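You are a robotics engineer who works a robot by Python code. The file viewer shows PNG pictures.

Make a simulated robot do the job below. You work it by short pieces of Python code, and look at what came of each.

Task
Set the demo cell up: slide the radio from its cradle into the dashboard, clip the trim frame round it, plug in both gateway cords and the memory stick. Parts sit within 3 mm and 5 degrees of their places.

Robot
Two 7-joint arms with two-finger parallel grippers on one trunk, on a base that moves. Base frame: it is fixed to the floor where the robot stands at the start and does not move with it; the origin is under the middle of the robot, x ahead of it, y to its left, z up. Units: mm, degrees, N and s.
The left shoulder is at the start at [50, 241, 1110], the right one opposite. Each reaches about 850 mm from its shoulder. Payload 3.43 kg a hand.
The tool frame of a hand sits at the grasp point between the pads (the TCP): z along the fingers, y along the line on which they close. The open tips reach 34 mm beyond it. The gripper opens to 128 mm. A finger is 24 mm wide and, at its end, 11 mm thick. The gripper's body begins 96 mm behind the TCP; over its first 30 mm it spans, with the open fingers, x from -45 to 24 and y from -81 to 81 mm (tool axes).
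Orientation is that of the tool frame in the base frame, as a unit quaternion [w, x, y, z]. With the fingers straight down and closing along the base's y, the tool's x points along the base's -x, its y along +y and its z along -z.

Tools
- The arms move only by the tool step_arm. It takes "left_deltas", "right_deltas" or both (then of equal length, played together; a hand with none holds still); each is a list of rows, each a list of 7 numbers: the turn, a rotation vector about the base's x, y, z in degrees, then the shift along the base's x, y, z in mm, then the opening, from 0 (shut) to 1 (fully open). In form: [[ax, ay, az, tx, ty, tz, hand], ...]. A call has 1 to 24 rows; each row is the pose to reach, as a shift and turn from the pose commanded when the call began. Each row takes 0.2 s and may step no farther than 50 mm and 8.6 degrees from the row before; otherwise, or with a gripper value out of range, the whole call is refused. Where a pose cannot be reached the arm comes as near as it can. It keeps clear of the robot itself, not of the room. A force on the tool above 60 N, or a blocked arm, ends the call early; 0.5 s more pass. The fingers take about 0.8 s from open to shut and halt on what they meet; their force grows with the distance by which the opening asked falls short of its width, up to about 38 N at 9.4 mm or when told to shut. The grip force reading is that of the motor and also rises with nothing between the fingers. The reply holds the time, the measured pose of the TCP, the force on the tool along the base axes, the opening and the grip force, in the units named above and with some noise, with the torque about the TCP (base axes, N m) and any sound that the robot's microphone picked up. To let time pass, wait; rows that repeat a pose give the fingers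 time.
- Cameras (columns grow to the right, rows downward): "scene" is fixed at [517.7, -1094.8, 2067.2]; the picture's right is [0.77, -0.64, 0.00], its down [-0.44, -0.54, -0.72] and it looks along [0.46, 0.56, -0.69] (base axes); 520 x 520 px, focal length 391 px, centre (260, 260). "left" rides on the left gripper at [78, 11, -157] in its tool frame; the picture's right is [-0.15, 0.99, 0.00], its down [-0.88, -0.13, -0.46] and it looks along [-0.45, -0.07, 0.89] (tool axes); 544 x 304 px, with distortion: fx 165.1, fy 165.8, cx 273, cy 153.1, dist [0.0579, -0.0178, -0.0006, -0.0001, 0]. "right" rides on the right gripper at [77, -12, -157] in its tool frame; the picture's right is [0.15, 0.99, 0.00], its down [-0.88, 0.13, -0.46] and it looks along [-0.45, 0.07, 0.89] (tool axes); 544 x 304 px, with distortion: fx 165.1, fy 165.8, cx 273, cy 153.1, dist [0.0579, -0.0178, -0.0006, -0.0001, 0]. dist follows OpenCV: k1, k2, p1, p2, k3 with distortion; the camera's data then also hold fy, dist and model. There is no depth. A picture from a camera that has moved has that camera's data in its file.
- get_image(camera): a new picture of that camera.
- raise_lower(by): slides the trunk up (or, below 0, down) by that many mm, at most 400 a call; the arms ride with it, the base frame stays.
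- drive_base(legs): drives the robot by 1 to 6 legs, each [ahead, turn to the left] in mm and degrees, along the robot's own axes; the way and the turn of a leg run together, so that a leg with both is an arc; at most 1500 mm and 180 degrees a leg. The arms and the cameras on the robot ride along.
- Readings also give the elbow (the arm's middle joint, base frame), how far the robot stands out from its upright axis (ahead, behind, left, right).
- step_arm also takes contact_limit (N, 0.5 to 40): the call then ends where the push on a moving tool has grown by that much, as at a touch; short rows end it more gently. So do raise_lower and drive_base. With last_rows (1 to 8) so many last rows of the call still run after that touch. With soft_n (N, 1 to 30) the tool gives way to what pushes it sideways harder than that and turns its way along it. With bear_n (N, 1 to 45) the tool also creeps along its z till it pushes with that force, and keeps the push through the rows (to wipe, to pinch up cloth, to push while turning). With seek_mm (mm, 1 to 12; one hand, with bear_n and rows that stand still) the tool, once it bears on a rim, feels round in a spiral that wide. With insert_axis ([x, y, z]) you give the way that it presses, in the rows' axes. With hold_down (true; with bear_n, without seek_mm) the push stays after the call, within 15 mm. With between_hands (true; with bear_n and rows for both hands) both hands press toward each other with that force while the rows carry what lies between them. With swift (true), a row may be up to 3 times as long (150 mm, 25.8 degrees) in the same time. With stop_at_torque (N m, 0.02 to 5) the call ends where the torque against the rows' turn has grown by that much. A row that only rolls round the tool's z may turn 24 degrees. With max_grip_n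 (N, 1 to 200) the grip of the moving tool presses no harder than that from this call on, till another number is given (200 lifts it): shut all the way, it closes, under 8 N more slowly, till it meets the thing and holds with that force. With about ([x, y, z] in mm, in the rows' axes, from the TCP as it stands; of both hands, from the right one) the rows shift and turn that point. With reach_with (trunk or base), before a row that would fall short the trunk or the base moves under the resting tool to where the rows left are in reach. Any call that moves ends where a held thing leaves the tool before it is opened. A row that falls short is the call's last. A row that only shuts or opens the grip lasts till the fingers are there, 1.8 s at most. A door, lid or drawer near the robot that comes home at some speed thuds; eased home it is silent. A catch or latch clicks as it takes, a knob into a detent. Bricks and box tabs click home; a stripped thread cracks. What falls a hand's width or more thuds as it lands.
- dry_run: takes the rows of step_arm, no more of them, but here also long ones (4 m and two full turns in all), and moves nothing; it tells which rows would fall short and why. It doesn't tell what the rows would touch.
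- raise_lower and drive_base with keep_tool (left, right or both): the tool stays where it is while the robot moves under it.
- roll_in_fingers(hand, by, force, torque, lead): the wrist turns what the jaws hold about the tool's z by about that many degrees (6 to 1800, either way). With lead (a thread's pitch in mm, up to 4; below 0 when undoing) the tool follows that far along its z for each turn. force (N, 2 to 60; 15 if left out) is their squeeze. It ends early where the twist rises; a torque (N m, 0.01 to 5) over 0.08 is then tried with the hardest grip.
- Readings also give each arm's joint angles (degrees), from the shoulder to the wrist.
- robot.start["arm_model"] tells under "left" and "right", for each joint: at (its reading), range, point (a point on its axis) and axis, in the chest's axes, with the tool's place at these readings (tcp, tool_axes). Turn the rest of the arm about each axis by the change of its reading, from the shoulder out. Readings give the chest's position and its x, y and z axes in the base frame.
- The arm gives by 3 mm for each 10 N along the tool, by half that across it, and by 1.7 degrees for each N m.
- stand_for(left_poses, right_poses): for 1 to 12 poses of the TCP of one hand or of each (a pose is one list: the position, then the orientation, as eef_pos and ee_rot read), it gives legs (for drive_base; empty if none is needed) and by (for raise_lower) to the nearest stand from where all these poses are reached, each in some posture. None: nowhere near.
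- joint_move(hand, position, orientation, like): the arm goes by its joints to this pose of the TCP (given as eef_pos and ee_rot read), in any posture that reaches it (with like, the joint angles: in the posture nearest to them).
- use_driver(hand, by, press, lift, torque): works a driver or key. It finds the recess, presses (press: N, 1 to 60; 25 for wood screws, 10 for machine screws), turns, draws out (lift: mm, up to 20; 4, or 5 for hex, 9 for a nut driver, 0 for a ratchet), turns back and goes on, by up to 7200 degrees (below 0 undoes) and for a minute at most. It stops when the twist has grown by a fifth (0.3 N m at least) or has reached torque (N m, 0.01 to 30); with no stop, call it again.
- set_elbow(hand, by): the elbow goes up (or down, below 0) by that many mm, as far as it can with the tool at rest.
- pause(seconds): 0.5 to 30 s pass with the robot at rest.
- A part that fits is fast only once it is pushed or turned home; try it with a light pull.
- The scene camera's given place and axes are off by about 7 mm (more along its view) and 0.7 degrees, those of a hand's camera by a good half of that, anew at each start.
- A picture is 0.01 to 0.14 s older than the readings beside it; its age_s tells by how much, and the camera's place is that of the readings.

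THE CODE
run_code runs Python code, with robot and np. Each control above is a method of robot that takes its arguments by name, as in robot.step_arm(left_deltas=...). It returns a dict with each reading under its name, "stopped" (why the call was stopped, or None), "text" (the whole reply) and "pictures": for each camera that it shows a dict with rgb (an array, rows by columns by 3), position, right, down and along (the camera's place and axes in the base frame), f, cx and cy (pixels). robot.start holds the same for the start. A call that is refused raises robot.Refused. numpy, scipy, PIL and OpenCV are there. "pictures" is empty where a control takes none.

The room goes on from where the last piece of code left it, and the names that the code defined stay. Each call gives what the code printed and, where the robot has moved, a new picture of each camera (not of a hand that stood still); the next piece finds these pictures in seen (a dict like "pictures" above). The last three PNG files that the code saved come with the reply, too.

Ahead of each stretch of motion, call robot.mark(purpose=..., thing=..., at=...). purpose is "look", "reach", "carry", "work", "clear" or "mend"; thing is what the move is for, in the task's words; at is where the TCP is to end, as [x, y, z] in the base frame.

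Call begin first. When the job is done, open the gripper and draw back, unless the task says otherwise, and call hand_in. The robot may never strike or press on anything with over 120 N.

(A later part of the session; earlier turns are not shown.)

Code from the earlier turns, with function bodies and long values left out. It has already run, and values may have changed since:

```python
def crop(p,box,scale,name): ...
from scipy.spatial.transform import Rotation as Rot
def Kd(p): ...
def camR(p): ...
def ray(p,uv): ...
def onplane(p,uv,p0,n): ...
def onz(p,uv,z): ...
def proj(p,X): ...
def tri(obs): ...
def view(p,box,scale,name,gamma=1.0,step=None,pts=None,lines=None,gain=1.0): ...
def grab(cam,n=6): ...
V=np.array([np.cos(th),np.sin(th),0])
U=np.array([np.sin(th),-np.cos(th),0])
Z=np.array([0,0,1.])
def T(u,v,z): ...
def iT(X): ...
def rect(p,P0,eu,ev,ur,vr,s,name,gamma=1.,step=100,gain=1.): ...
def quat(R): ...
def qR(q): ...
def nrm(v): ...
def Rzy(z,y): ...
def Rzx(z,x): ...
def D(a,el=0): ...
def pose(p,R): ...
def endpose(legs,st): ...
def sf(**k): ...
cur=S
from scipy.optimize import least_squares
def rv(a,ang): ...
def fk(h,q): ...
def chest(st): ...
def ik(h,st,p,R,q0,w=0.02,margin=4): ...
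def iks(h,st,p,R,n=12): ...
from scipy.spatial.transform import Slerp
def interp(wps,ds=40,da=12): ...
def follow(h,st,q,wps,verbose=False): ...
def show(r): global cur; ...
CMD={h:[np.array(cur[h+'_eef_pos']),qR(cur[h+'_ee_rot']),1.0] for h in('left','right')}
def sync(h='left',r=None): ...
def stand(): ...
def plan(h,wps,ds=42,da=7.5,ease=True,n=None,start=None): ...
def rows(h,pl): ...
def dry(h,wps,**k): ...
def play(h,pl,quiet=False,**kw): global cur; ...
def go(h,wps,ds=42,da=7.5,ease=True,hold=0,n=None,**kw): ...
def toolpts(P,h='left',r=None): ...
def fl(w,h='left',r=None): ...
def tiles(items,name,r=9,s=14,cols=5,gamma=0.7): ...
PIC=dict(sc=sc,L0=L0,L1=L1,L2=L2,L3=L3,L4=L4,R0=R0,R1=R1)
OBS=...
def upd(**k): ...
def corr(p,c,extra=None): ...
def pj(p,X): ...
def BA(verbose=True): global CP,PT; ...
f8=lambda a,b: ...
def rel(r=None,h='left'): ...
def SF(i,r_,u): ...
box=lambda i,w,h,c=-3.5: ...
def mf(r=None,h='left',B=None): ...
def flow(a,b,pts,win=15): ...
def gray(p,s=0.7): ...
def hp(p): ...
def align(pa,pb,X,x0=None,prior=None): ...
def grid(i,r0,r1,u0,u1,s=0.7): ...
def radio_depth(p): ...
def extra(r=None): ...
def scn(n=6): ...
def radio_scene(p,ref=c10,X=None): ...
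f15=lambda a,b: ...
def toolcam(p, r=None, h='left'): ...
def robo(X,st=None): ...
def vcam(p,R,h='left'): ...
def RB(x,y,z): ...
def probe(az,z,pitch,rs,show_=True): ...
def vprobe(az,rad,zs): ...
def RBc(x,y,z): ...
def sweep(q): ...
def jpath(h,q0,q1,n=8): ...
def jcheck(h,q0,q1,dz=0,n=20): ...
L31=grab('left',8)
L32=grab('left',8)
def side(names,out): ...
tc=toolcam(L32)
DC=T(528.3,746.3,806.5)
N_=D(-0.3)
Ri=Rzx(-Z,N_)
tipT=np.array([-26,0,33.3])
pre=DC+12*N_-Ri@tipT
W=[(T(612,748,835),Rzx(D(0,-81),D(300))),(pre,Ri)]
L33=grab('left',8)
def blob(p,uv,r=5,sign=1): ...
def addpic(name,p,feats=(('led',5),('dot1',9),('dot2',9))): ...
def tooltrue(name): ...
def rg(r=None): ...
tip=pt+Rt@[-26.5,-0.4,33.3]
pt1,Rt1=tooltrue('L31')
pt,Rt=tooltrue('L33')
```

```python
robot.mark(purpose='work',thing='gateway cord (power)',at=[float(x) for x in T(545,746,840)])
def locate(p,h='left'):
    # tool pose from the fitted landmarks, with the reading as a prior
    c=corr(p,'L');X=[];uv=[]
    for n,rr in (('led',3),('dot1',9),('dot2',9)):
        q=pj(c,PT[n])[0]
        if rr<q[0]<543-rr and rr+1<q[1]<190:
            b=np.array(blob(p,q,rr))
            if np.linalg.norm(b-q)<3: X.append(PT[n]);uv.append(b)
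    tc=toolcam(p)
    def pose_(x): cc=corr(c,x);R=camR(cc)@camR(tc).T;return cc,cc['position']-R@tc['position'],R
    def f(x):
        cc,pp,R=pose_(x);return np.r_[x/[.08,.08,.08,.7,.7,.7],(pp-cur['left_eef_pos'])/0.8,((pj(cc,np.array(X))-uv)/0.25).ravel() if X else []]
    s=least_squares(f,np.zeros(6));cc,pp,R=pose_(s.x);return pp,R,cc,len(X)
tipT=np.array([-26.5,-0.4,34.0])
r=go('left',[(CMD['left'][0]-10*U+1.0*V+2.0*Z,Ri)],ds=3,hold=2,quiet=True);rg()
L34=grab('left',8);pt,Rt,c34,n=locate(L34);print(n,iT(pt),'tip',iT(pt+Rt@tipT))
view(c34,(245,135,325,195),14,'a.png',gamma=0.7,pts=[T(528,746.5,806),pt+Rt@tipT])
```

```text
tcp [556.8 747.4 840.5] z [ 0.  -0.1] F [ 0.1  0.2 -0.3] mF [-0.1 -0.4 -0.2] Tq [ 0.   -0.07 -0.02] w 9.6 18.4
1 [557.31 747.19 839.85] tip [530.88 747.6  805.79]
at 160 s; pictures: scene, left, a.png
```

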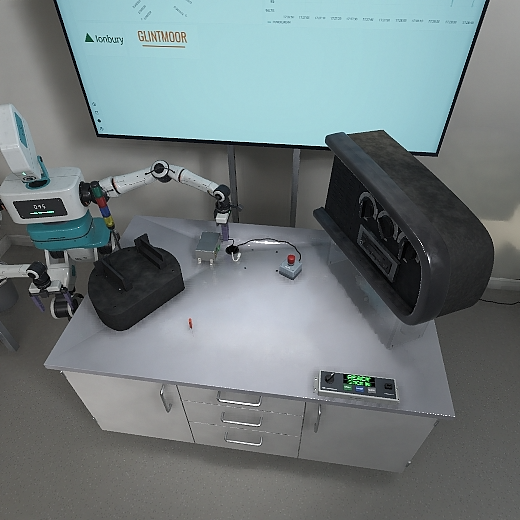

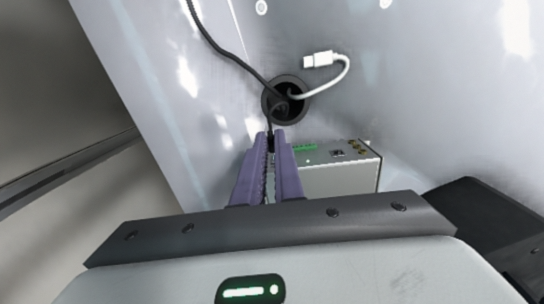

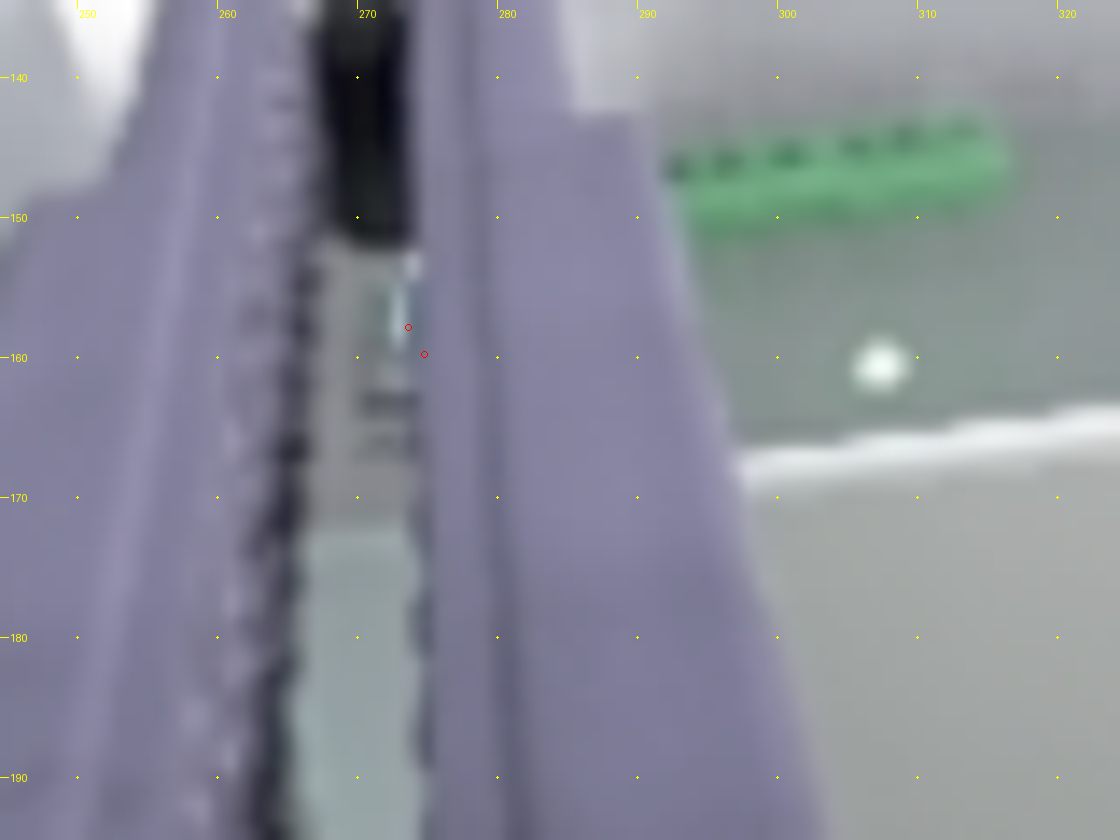

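```python
p=CMD['left'][0]-0.9*V
r=go('left',[(p-0.5*U,Ri),(p-14*U,Ri)],ds=1.2,ease=False,hold=1,contact_limit=3.5,quiet=True);rg()
def look_port(name='a.png',box=(245,125,325,185),port=None):
    p=grab('left',8);pt,Rt,cc,n=locate(p);print(n,iT(pt),'tip',iT(pt+Rt@tipT))
    view(cc,box,14,name,gamma=0.7,pts=[T(528,746.5,806) if port is None else port,pt+Rt@tipT]);return p
L35=look_port()
```

```text
tcp [554.6 743.7 840.6] z [ 0.3 -0. ] F [-0.1 -0.1 -0.3] mF  Tq [-0.01  0.01  0.  ] w 9.6 19.0
  >> stopped in row 6 (left hand): the force on the tool changed by as much as was asked; the commanded pose now lies on the row's line, as far along as the tool got
1 [555.31 743.69 840.7 ] tip [529.   744.13 806.55]
at 162 s; pictures: scene, left, a.png
```

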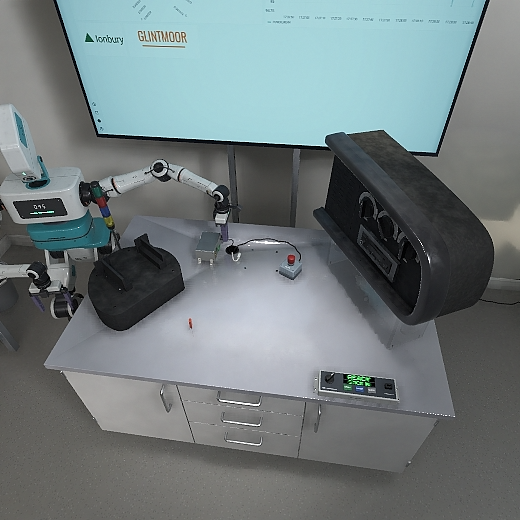

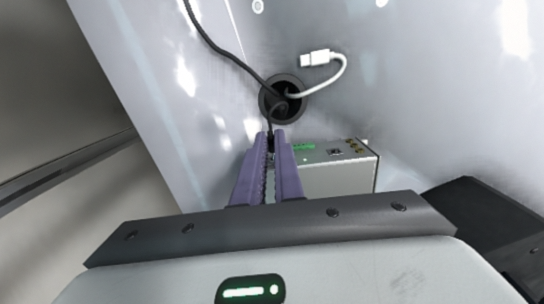

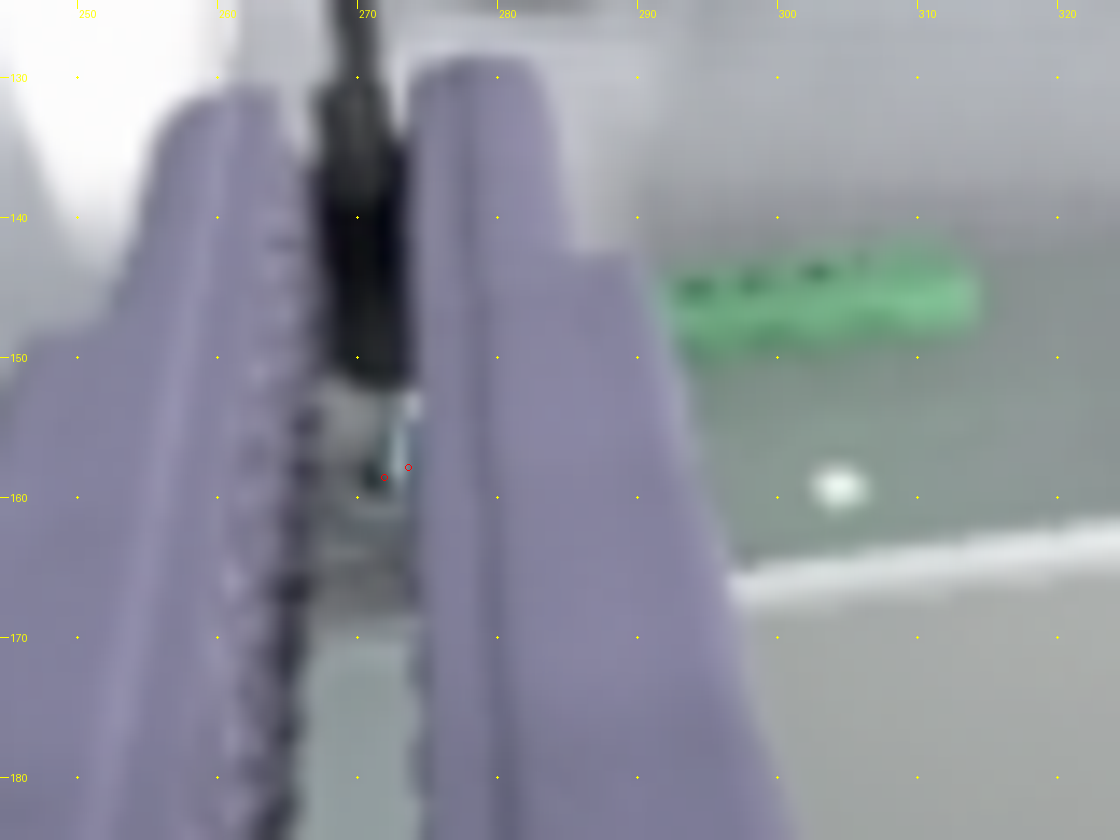

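```python
Rk=CMD['left'][1].copy()
r=go('left',[(CMD['left'][0]+1.2*V+0.3*U-0.3*Z,Rk)],hold=1,quiet=True);rg()
L36=look_port()
```

```text
tcp [554.8 744.2 840.8] z [ 0.3 -0. ] F [ 0.4 -0.2 -0.1] mF  Tq [ 0.   -0.03  0.02] w 9.6 18.3
1 [555.57 743.75 840.93] tip [529.23 744.25 806.8 ]
at 162 s; pictures: scene, a.png
```

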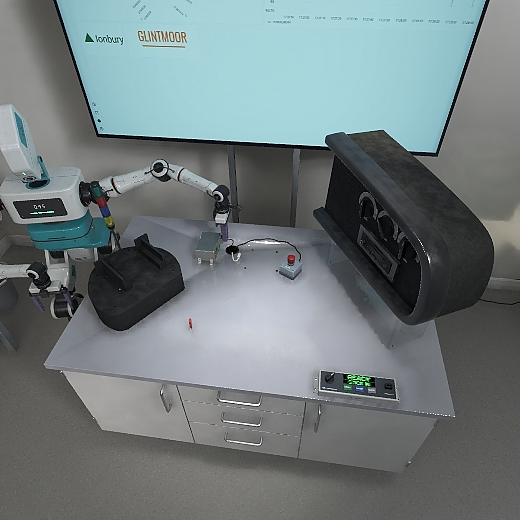

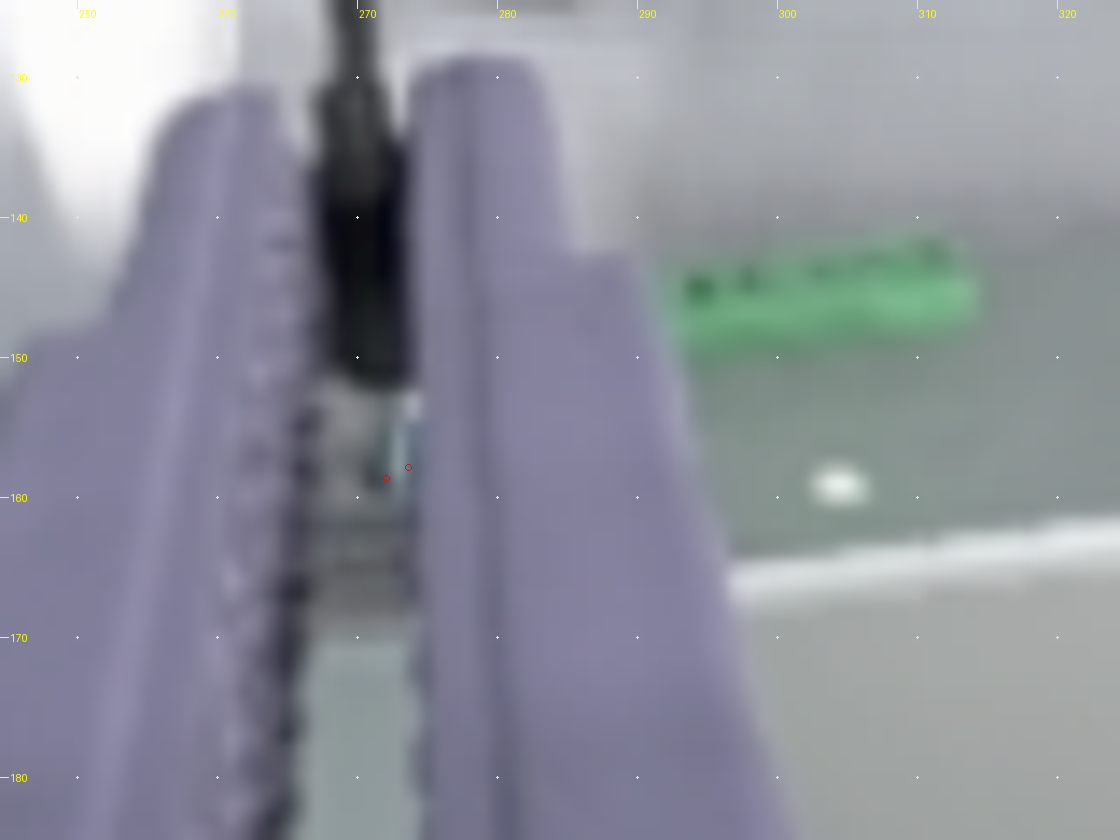

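```python
r=go('left',[(CMD['left'][0]+2.2*V-0.4*Z,Rk)],hold=1,quiet=True);rg()
L37=look_port()
```

```text
tcp [554.7 746.9 841. ] z [ 0.3 -0. ] F [ 0.2  0.2 -1. ] mF  Tq [ 0.03  0.02 -0.02] w 9.6 18.8
1 [555.76 746.3  839.93] tip [529.44 746.87 805.79]
at 163 s; pictures: scene, a.png
```

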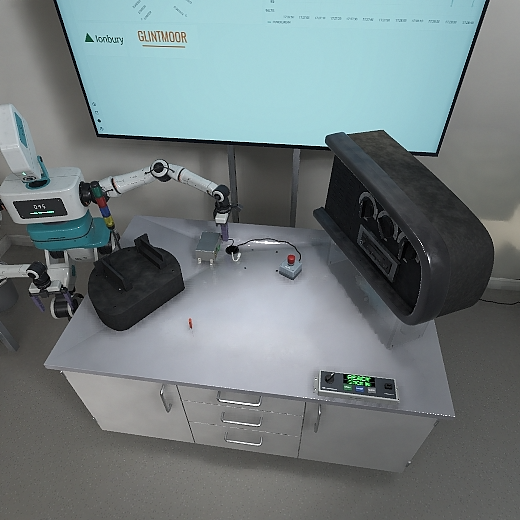

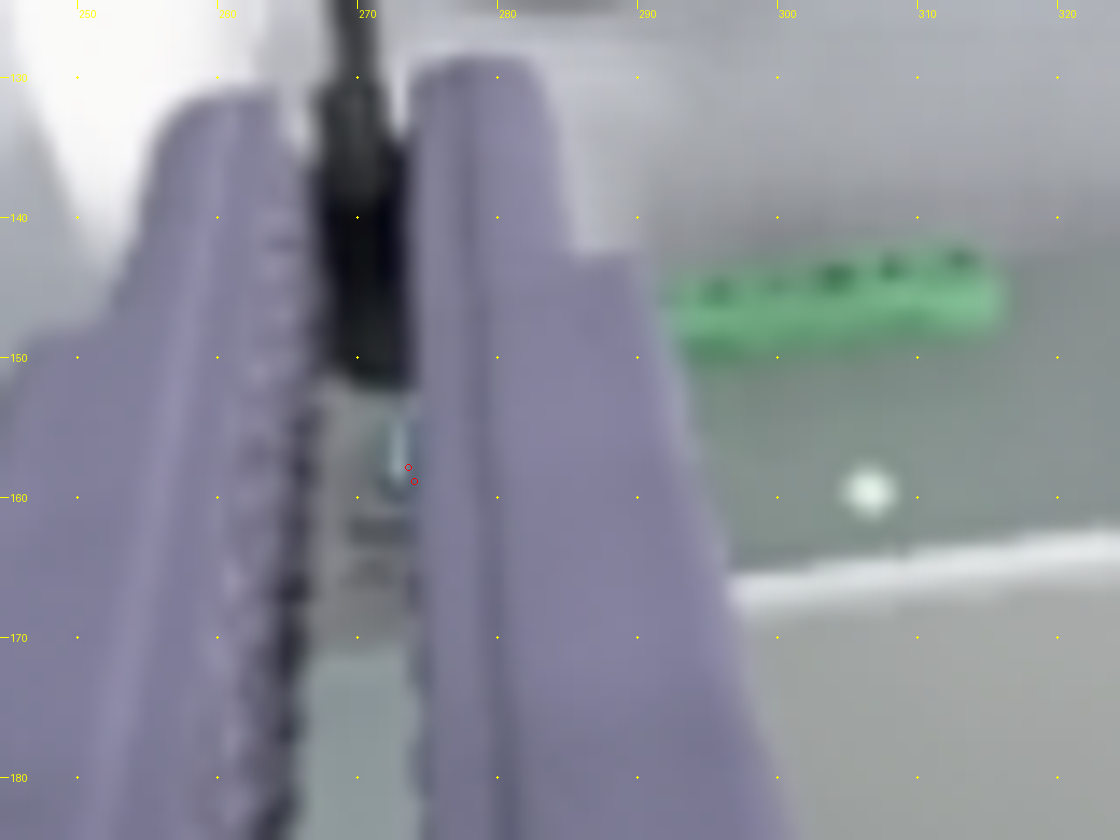

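```python
r=play('left',[tuple(CMD['left'])]*4,quiet=True,bear_n=12,seek_mm=3,insert_axis=[float(x) for x in -N_]);rg();print(r['time_s'])
L38=look_port()
```

```text
tcp [542.8 747.2 843.4] z [ 9.3 -0.7] F [ 0.4 -0.4  0.5] mF [ 7.8 -0.4  0.4] Tq [0.02 0.05 0.  ] w 9.9 18.8
  >> stopped in row 4 (left hand): it sank and bears again, or is held from two sides; the commanded pose is now the measured one
168.8
3 [543.97 746.5  844.27] tip [523.29 746.48 806.45]
at 169 s; pictures: scene, left, a.png
```

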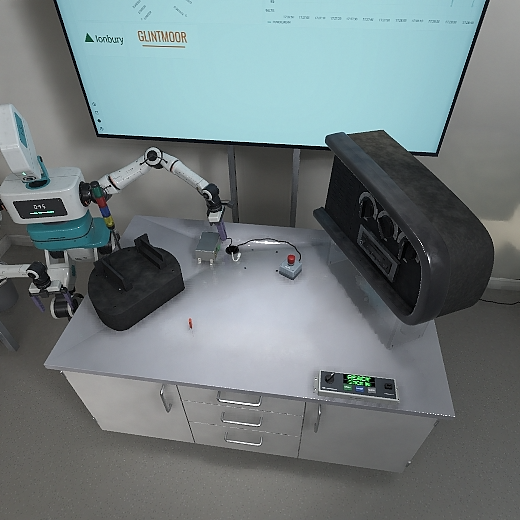

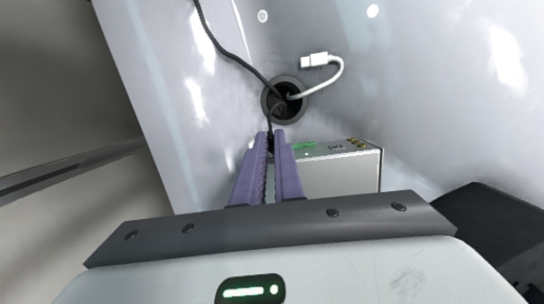

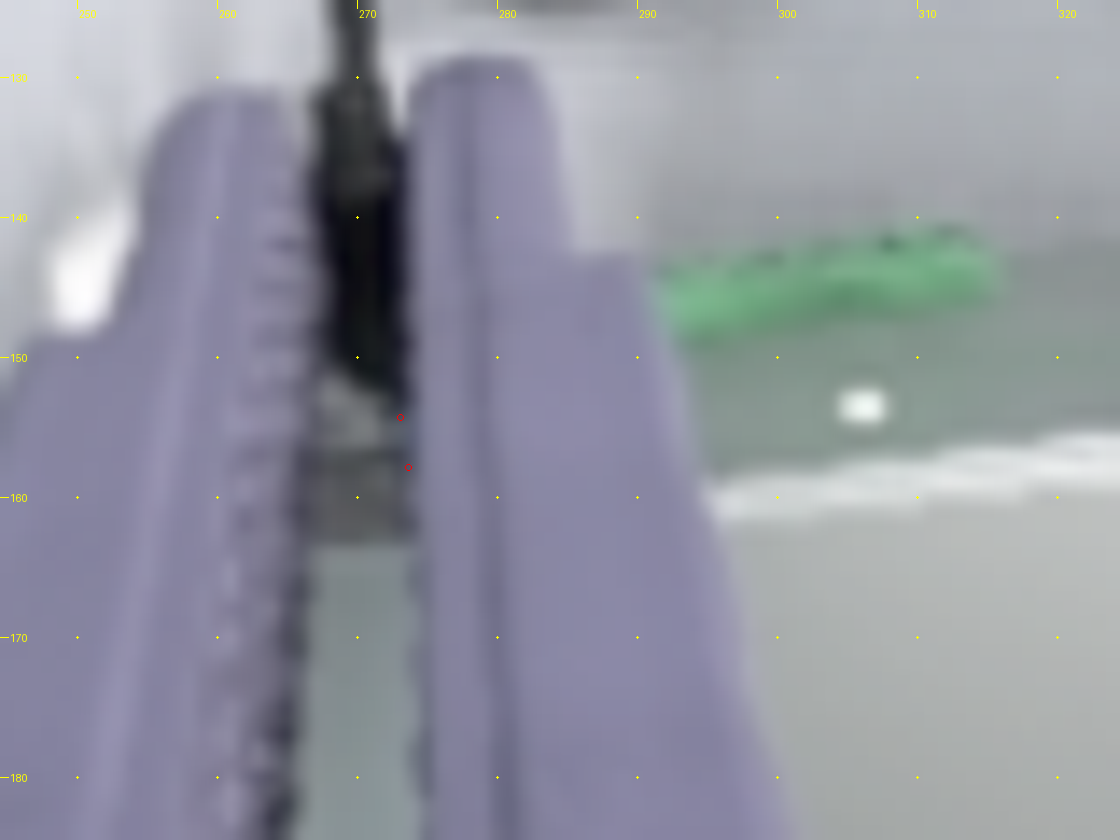

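```python
p0,R0c=CMD['left'][0].copy(),CMD['left'][1].copy();piv=np.array([-24,0,34.]);M=p0+R0c@piv
sl=Slerp([0,1],Rot.from_matrix([R0c,Ri]))
pl=[(M-0.3*s*Z-sl(s).as_matrix()@piv,sl(s).as_matrix(),0.0) for s in np.linspace(0,1,8)[1:]]
r=play('left',pl+[pl[-1]]*2,quiet=True);rg()
L39=look_port()
```

```text
tcp [548.3 747.2 841.6] z [0. 0.] F [ 1.4 -0.7  1.4] mF [ 0.3 -0.7  0.9] Tq [-0.09  0.01 -0.01] w 9.9 19.4
1 [550.05 746.28 840.89] tip [523.55 746.88 806.89]
at 171 s; pictures: scene, left, a.png
```

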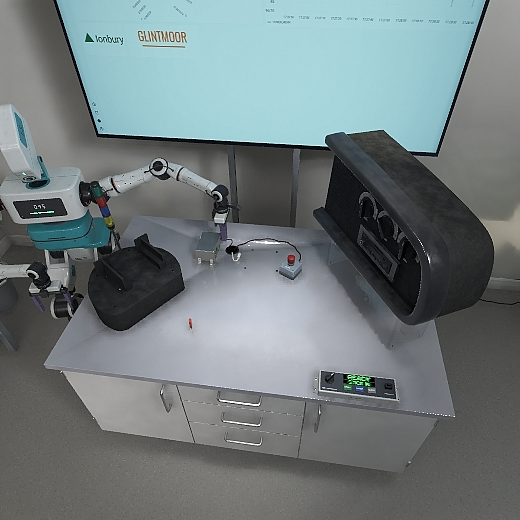

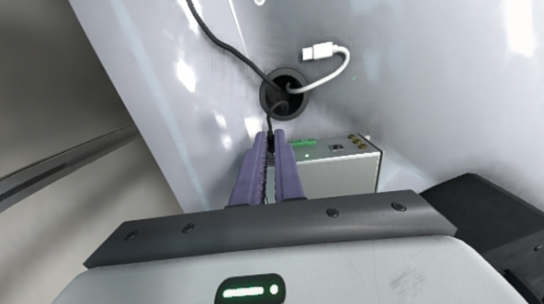

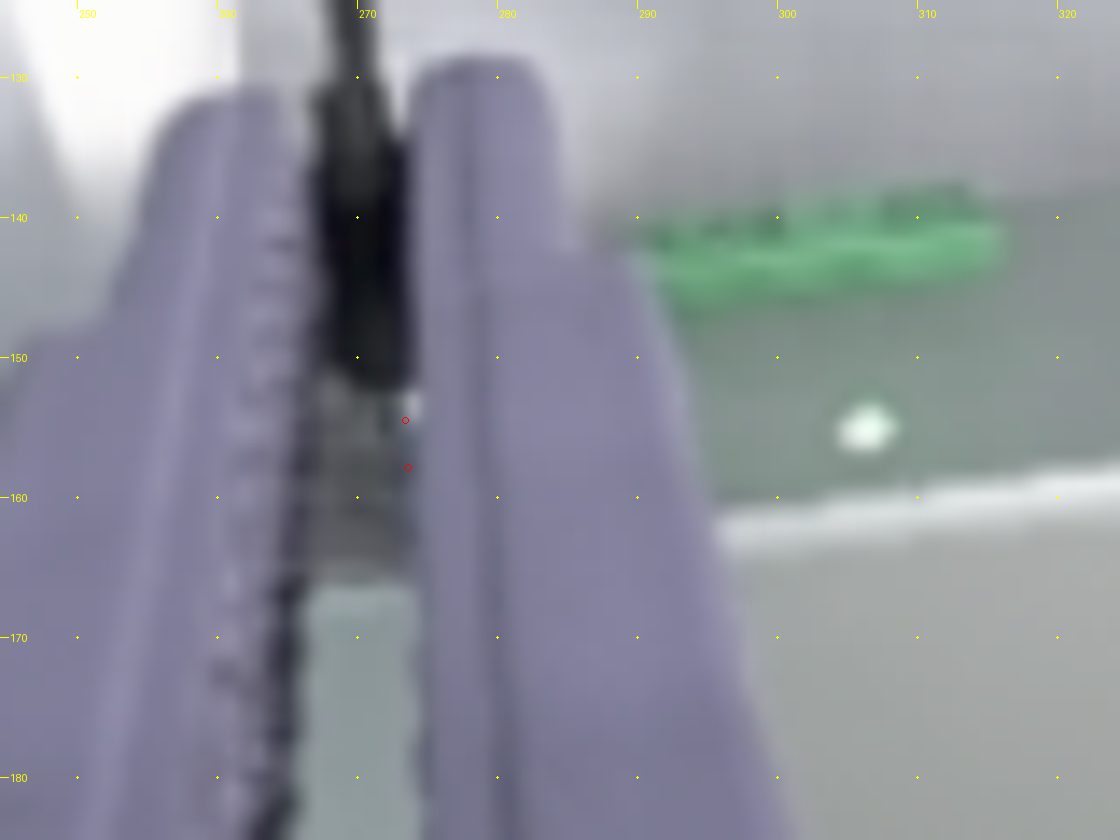

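```python
p=CMD['left'][0].copy()
r=go('left',[(p-10*N_,Ri)],ds=1.2,ease=False,hold=2,contact_limit=14,quiet=True);rg()
L40=look_port()
```

```text
tcp [544.3 747.1 842.4] z [ 1.3 -0.2] F [12.  -0.4 -1.5] mF [12.6 -1.7 -1.1] Tq [ 0.01 -0.4   0.05] w 9.9 19.0
  >> heard: snap
1 [544.68 746.32 841.73] tip [518.96 746.82 807.14]
at 173 s; pictures: scene, left, a.png
```

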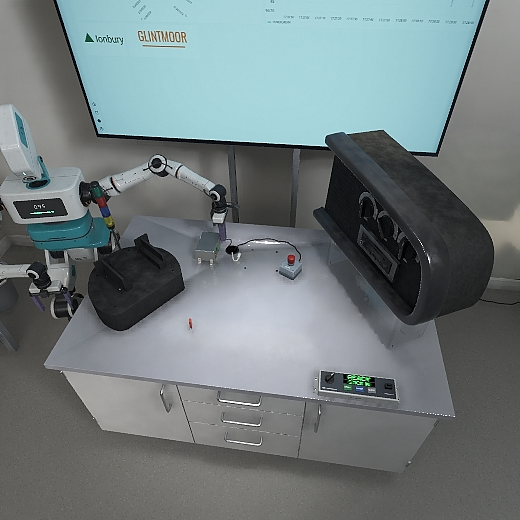

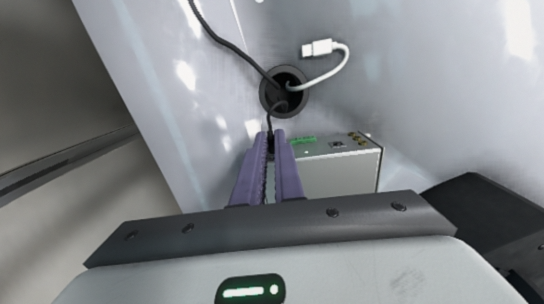

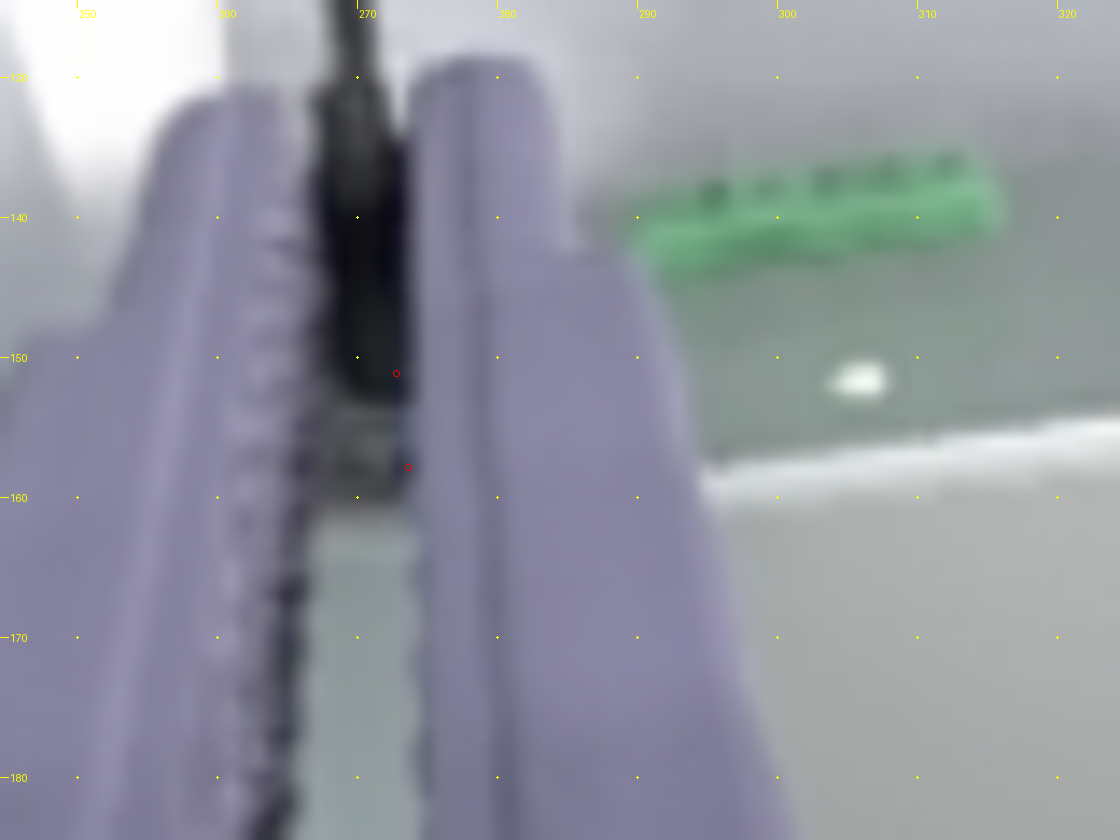

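```python
r=go('left',[(CMD['left'][0]+8*N_,Ri)],ds=2.5,ease=False,hold=3,quiet=True);rg()
if r['left_mean force']@U>-2:
    r=go('left',[(CMD['left'][0]+1.3*N_,Ri)],ds=2.5,ease=False,hold=3,quiet=True);rg()
L41=look_port()
```

```text
tcp [545.  747.3 838.9] z [-0.3  0.1] F [-3.4 -0.8  1. ] mF [-3.4 -0.8  0.7] Tq [-0.02  0.13  0.01] w 9.9 18.9
1 [545.29 746.14 839.87] tip [518.61 746.68 806.01]
at 175 s; pictures: scene, a.png
```

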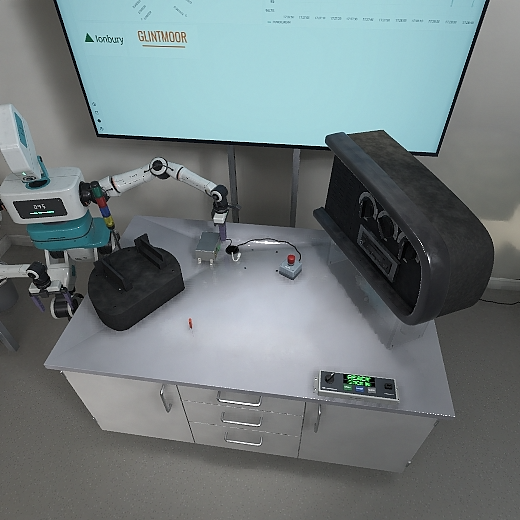

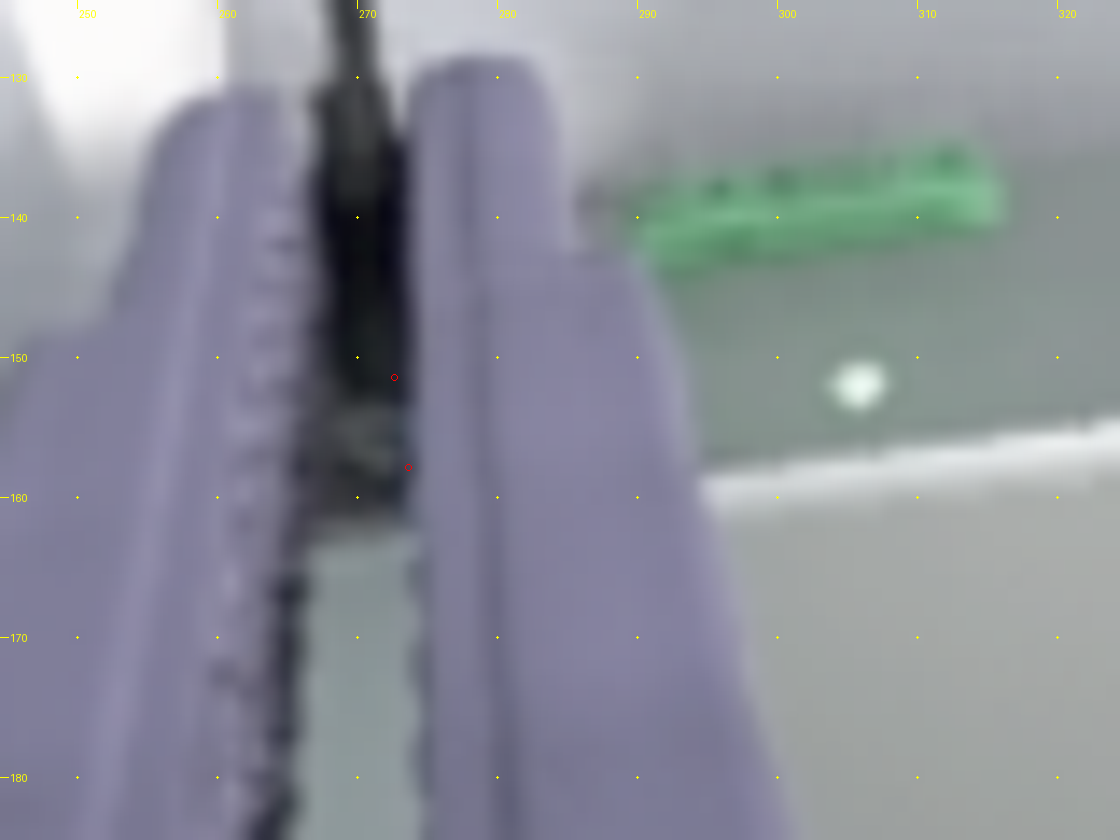

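```python
robot.mark(purpose='clear',thing='gateway cord (power)',at=[float(x) for x in T(560,740,870)])
p=CMD['left'][0]-1.5*N_;g_=19/128
r=play('left',[(p,Ri,g_)]*3+plan('left',[(p+28*Z+4*U,Ri,g_)],ds=12,start=(p,Ri,g_)),quiet=True);rg()
L42=grab('left',8)
view(L42,(235,120,345,185),11,'b.png',gamma=0.7)
GW=T(632.2,670,765.5);Rw=Rzx(D(-1,-90+10.4),D(269));pw=GW-30*Rw[:,2]
robot.mark(purpose='reach',thing='gateway cord (network)',at=[float(x) for x in pw])
W=[(T(590,705,865),Rzx(D(0,-85),D(315)),24/128),(pw+22*Z-2*U,Rw,24/128)]
dry('left',W)
r=go('left',W,ds=20,hold=2,quiet=True);rg()
L43=grab('left',8);addpic('L43',L43,(('dot1',9),('dot2',7)));pt,Rt,c43,n=locate(L43);print(n,iT(pt),iT(CMD['left'][0]))
rect(c43,T(0,0,772),U,V,(590,680),(630,720),9,'c.png',step=10,gamma=1.5)
rect(c43,T(526.5,0,0),V,Z,(605,785),(750,840),6.5,'a.png',step=10)
```

```text
tcp [549.5 747.  868.7] z [-0.3  0.1] F [0.  0.6 1. ] mF  Tq [0.01 0.   0.02] w 19.0 0.0
14 rows; every row is in reach
tcp [625.4 668.5 818.4] z [10.2 -0.1] F [ 0.2 -0.1  0.5] mF [ 0.4 -0.  -0. ] Tq [ 0.01  0.01 -0.02] w 25.2 0.0
dot1 [232.2  85.7] [233.9  86.3]
dot2 [245.8 173.3] [230.6 163.8]
2 [625.63 668.85 818.45] [624.79 670.09 817.01]
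at 180 s; pictures: scene, left, b.png, c.png, a.png
```

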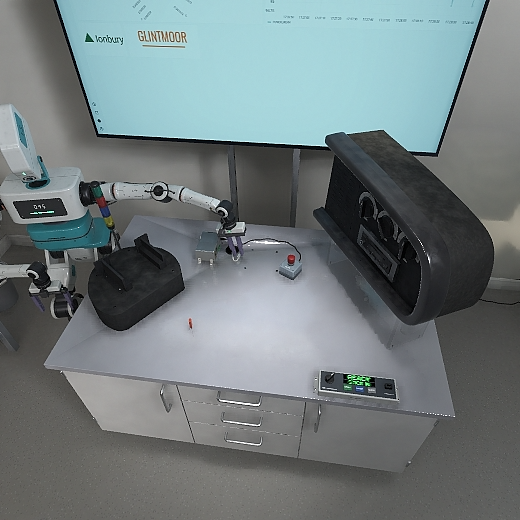

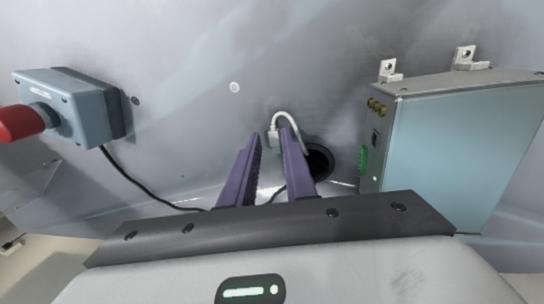

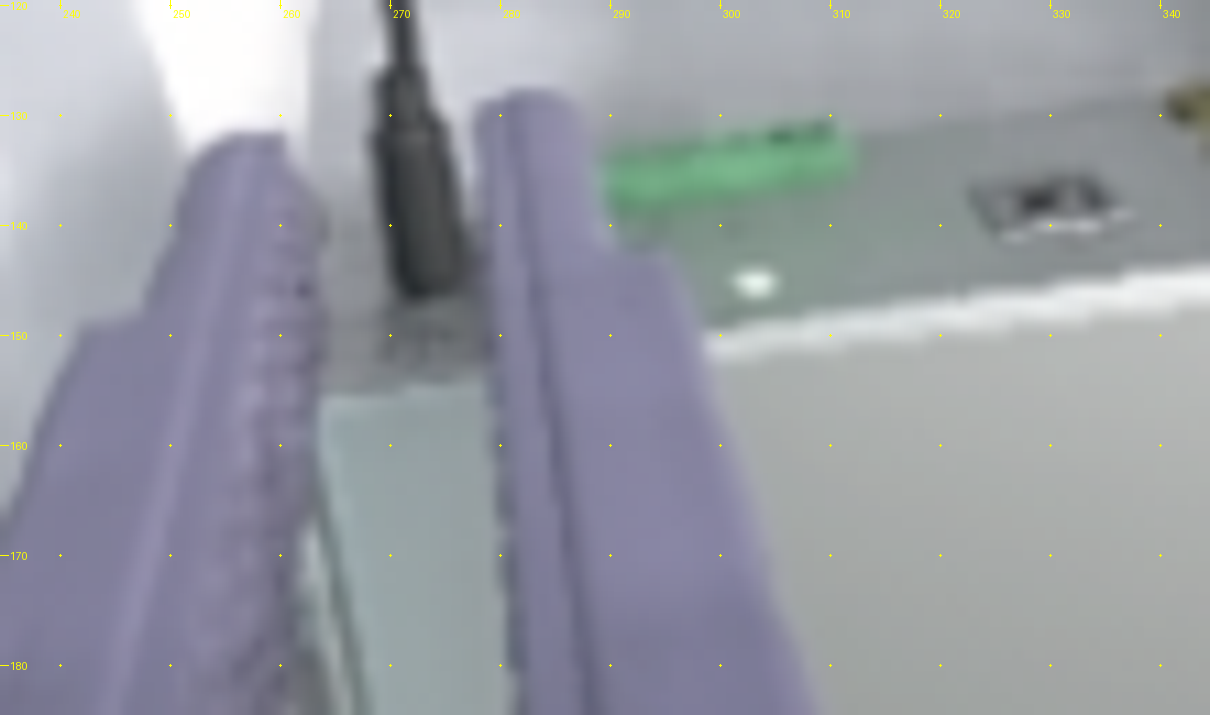

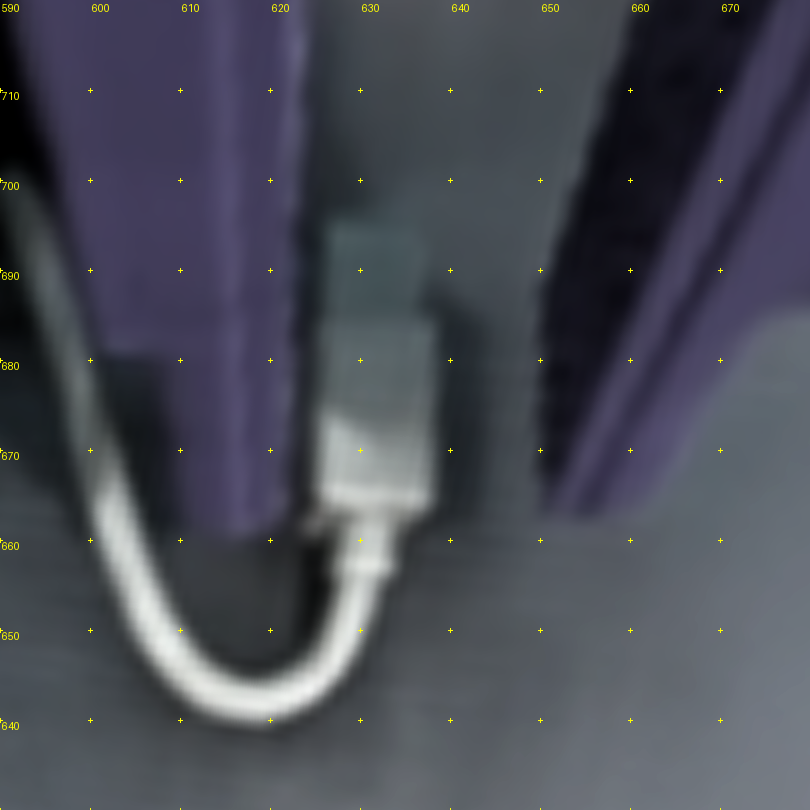

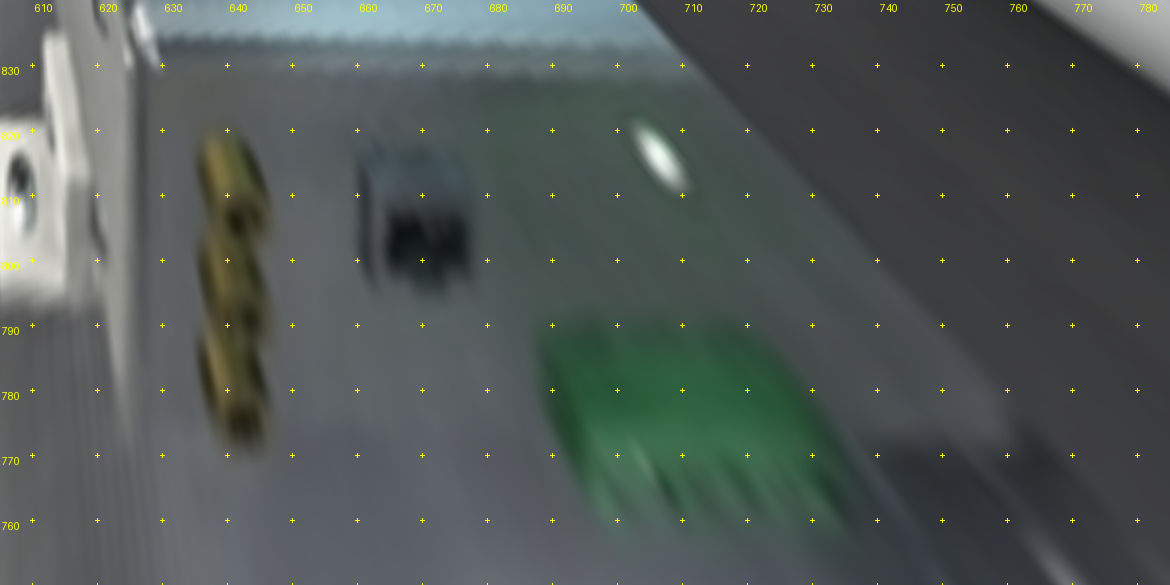

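```python
OBS['dot2'].pop('L43',None)
r=go('left',[(pw+6*Z-0.6*U,Rw,21/128)],ds=7,quiet=True)
r=go('left',[(pw-2*Z-0.6*U,Rw)],ds=1.3,ease=False,hold=1,contact_limit=2.5,quiet=True);rg()
L44=grab('left',8)
p=CMD['left'][0]-0.6*Z;Rw_=CMD['left'][1].copy()
r=play('left',[(p,Rw_,0.0)]*5,max_grip_n=30,quiet=True);rg()
L45=grab('left',8);r45=cur;pt45,Rt45,c45,n=locate(L45);print(iT(pt45))
robot.mark(purpose='carry',thing='gateway cord (network)',at=[float(x) for x in T(544,668,837)])
if r['left_width']>9:
    r=go('left',[(p+18*Z-6*U,Rw_)],ds=6,hold=1,quiet=True);rg()
L46=grab('left',8);r46=cur
for n_,p_ in zip('abc',(L44,L45,L46)): view(p_,(252,115,288,170),12,n_+'.png',gamma=1.0)
side(['a.png','b.png','c.png'],'d.png')
```

```text
tcp [625.7 669.3 796.8] z [10.2  0.1] F [-0.4  0.1  1.3] mF  Tq [ 0.02 -0.03  0.01] w 22.0 0.1
  >> stopped in row 7 (left hand): the force on the tool changed by as much as was asked; the commanded pose now lies on the row's line, as far along as the tool got
tcp [625.2 669.1 796.7] z [10.3 -0.1] F [ 0.2 -0.2  1.7] mF [-0.2 -0.2  1.9] Tq [-0.03  0.03  0.  ] w 13.3 28.0
[626.4  669.71 797.43]
tcp [621.1 671.1 814.7] z [10.2  0.1] F [-1.6  0.2 -0.4] mF  Tq [-0.01 -0.   -0.01] w 13.3 27.7
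at 185 s; pictures: scene, left, d.png
```

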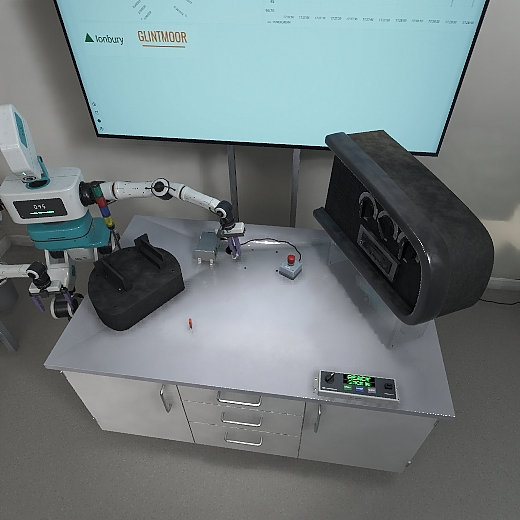

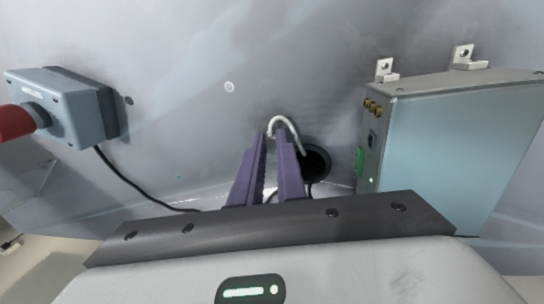

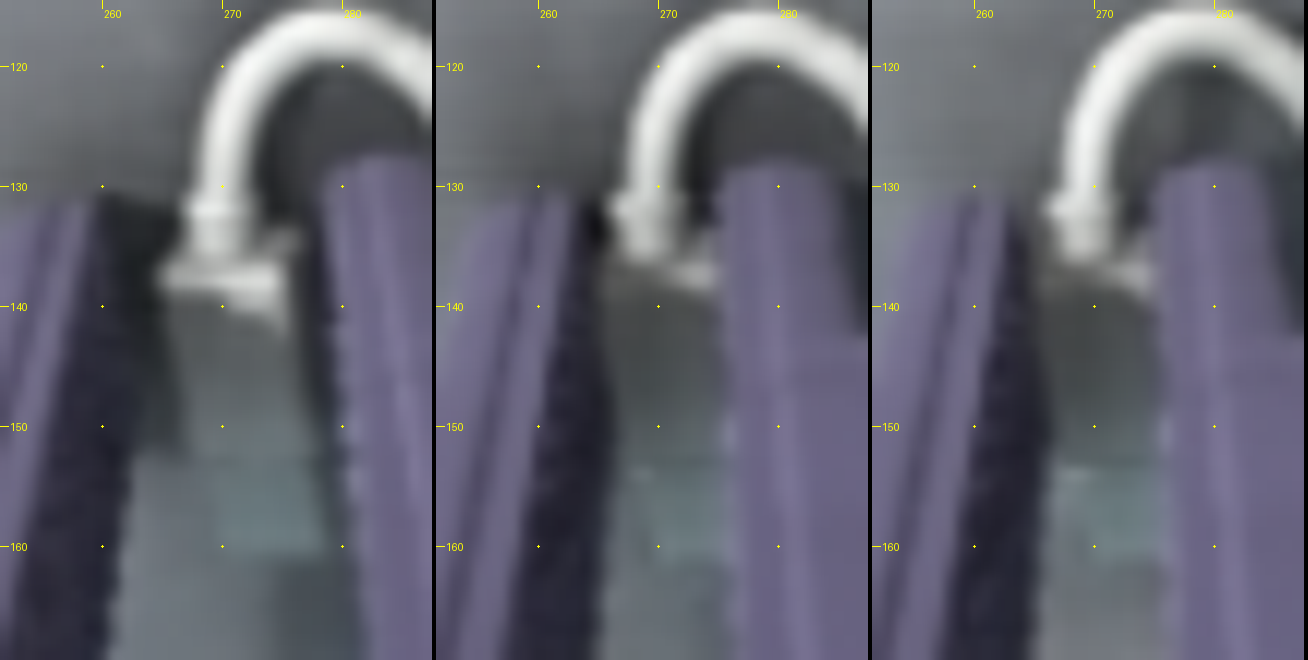

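```python
tc=toolcam(L46);print(onz(tc,(273.7,161.2),27),onz(tc,(272,153.6),25))
tipT=np.array([-27.2,-0.3,31.0]);LAN=T(528.3,668,806.2)
pre=LAN+9*N_-Ri@tipT
W=[(T(600,670,832),Rzx(D(0,-84),D(310))),(pre,Ri)]
dry('left',W)
r=go('left',W,ds=20,da=7,hold=2,quiet=True);rg();print(iT(pre),iT(r['left_elbow']))
L47=look_port(box=(235,125,315,190),port=LAN)
pt,Rt,c47,n=locate(L47);rect(c47,T(526.5,0,0),V,Z,(605,785),(750,840),6.5,'b.png',step=10)
```

```text
[-27.31  -0.49  27.  ] [-15.4   -0.84  25.  ]
14 rows; every row is in reach
tcp [566.7 669.5 837.7] z [0.2 0.2] F [ 1.4  1.5 -0.4] mF [ 0.9  1.3 -1.1] Tq [ 0.04 -0.03 -0.05] w 13.3 28.5
[564.5  667.51 837.2 ] [ 282.71  764.6  1109.4 ]
2 [566.89 668.22 837.07] tip [539.82 668.86 805.97]
at 189 s; pictures: scene, left, a.png, b.png
```

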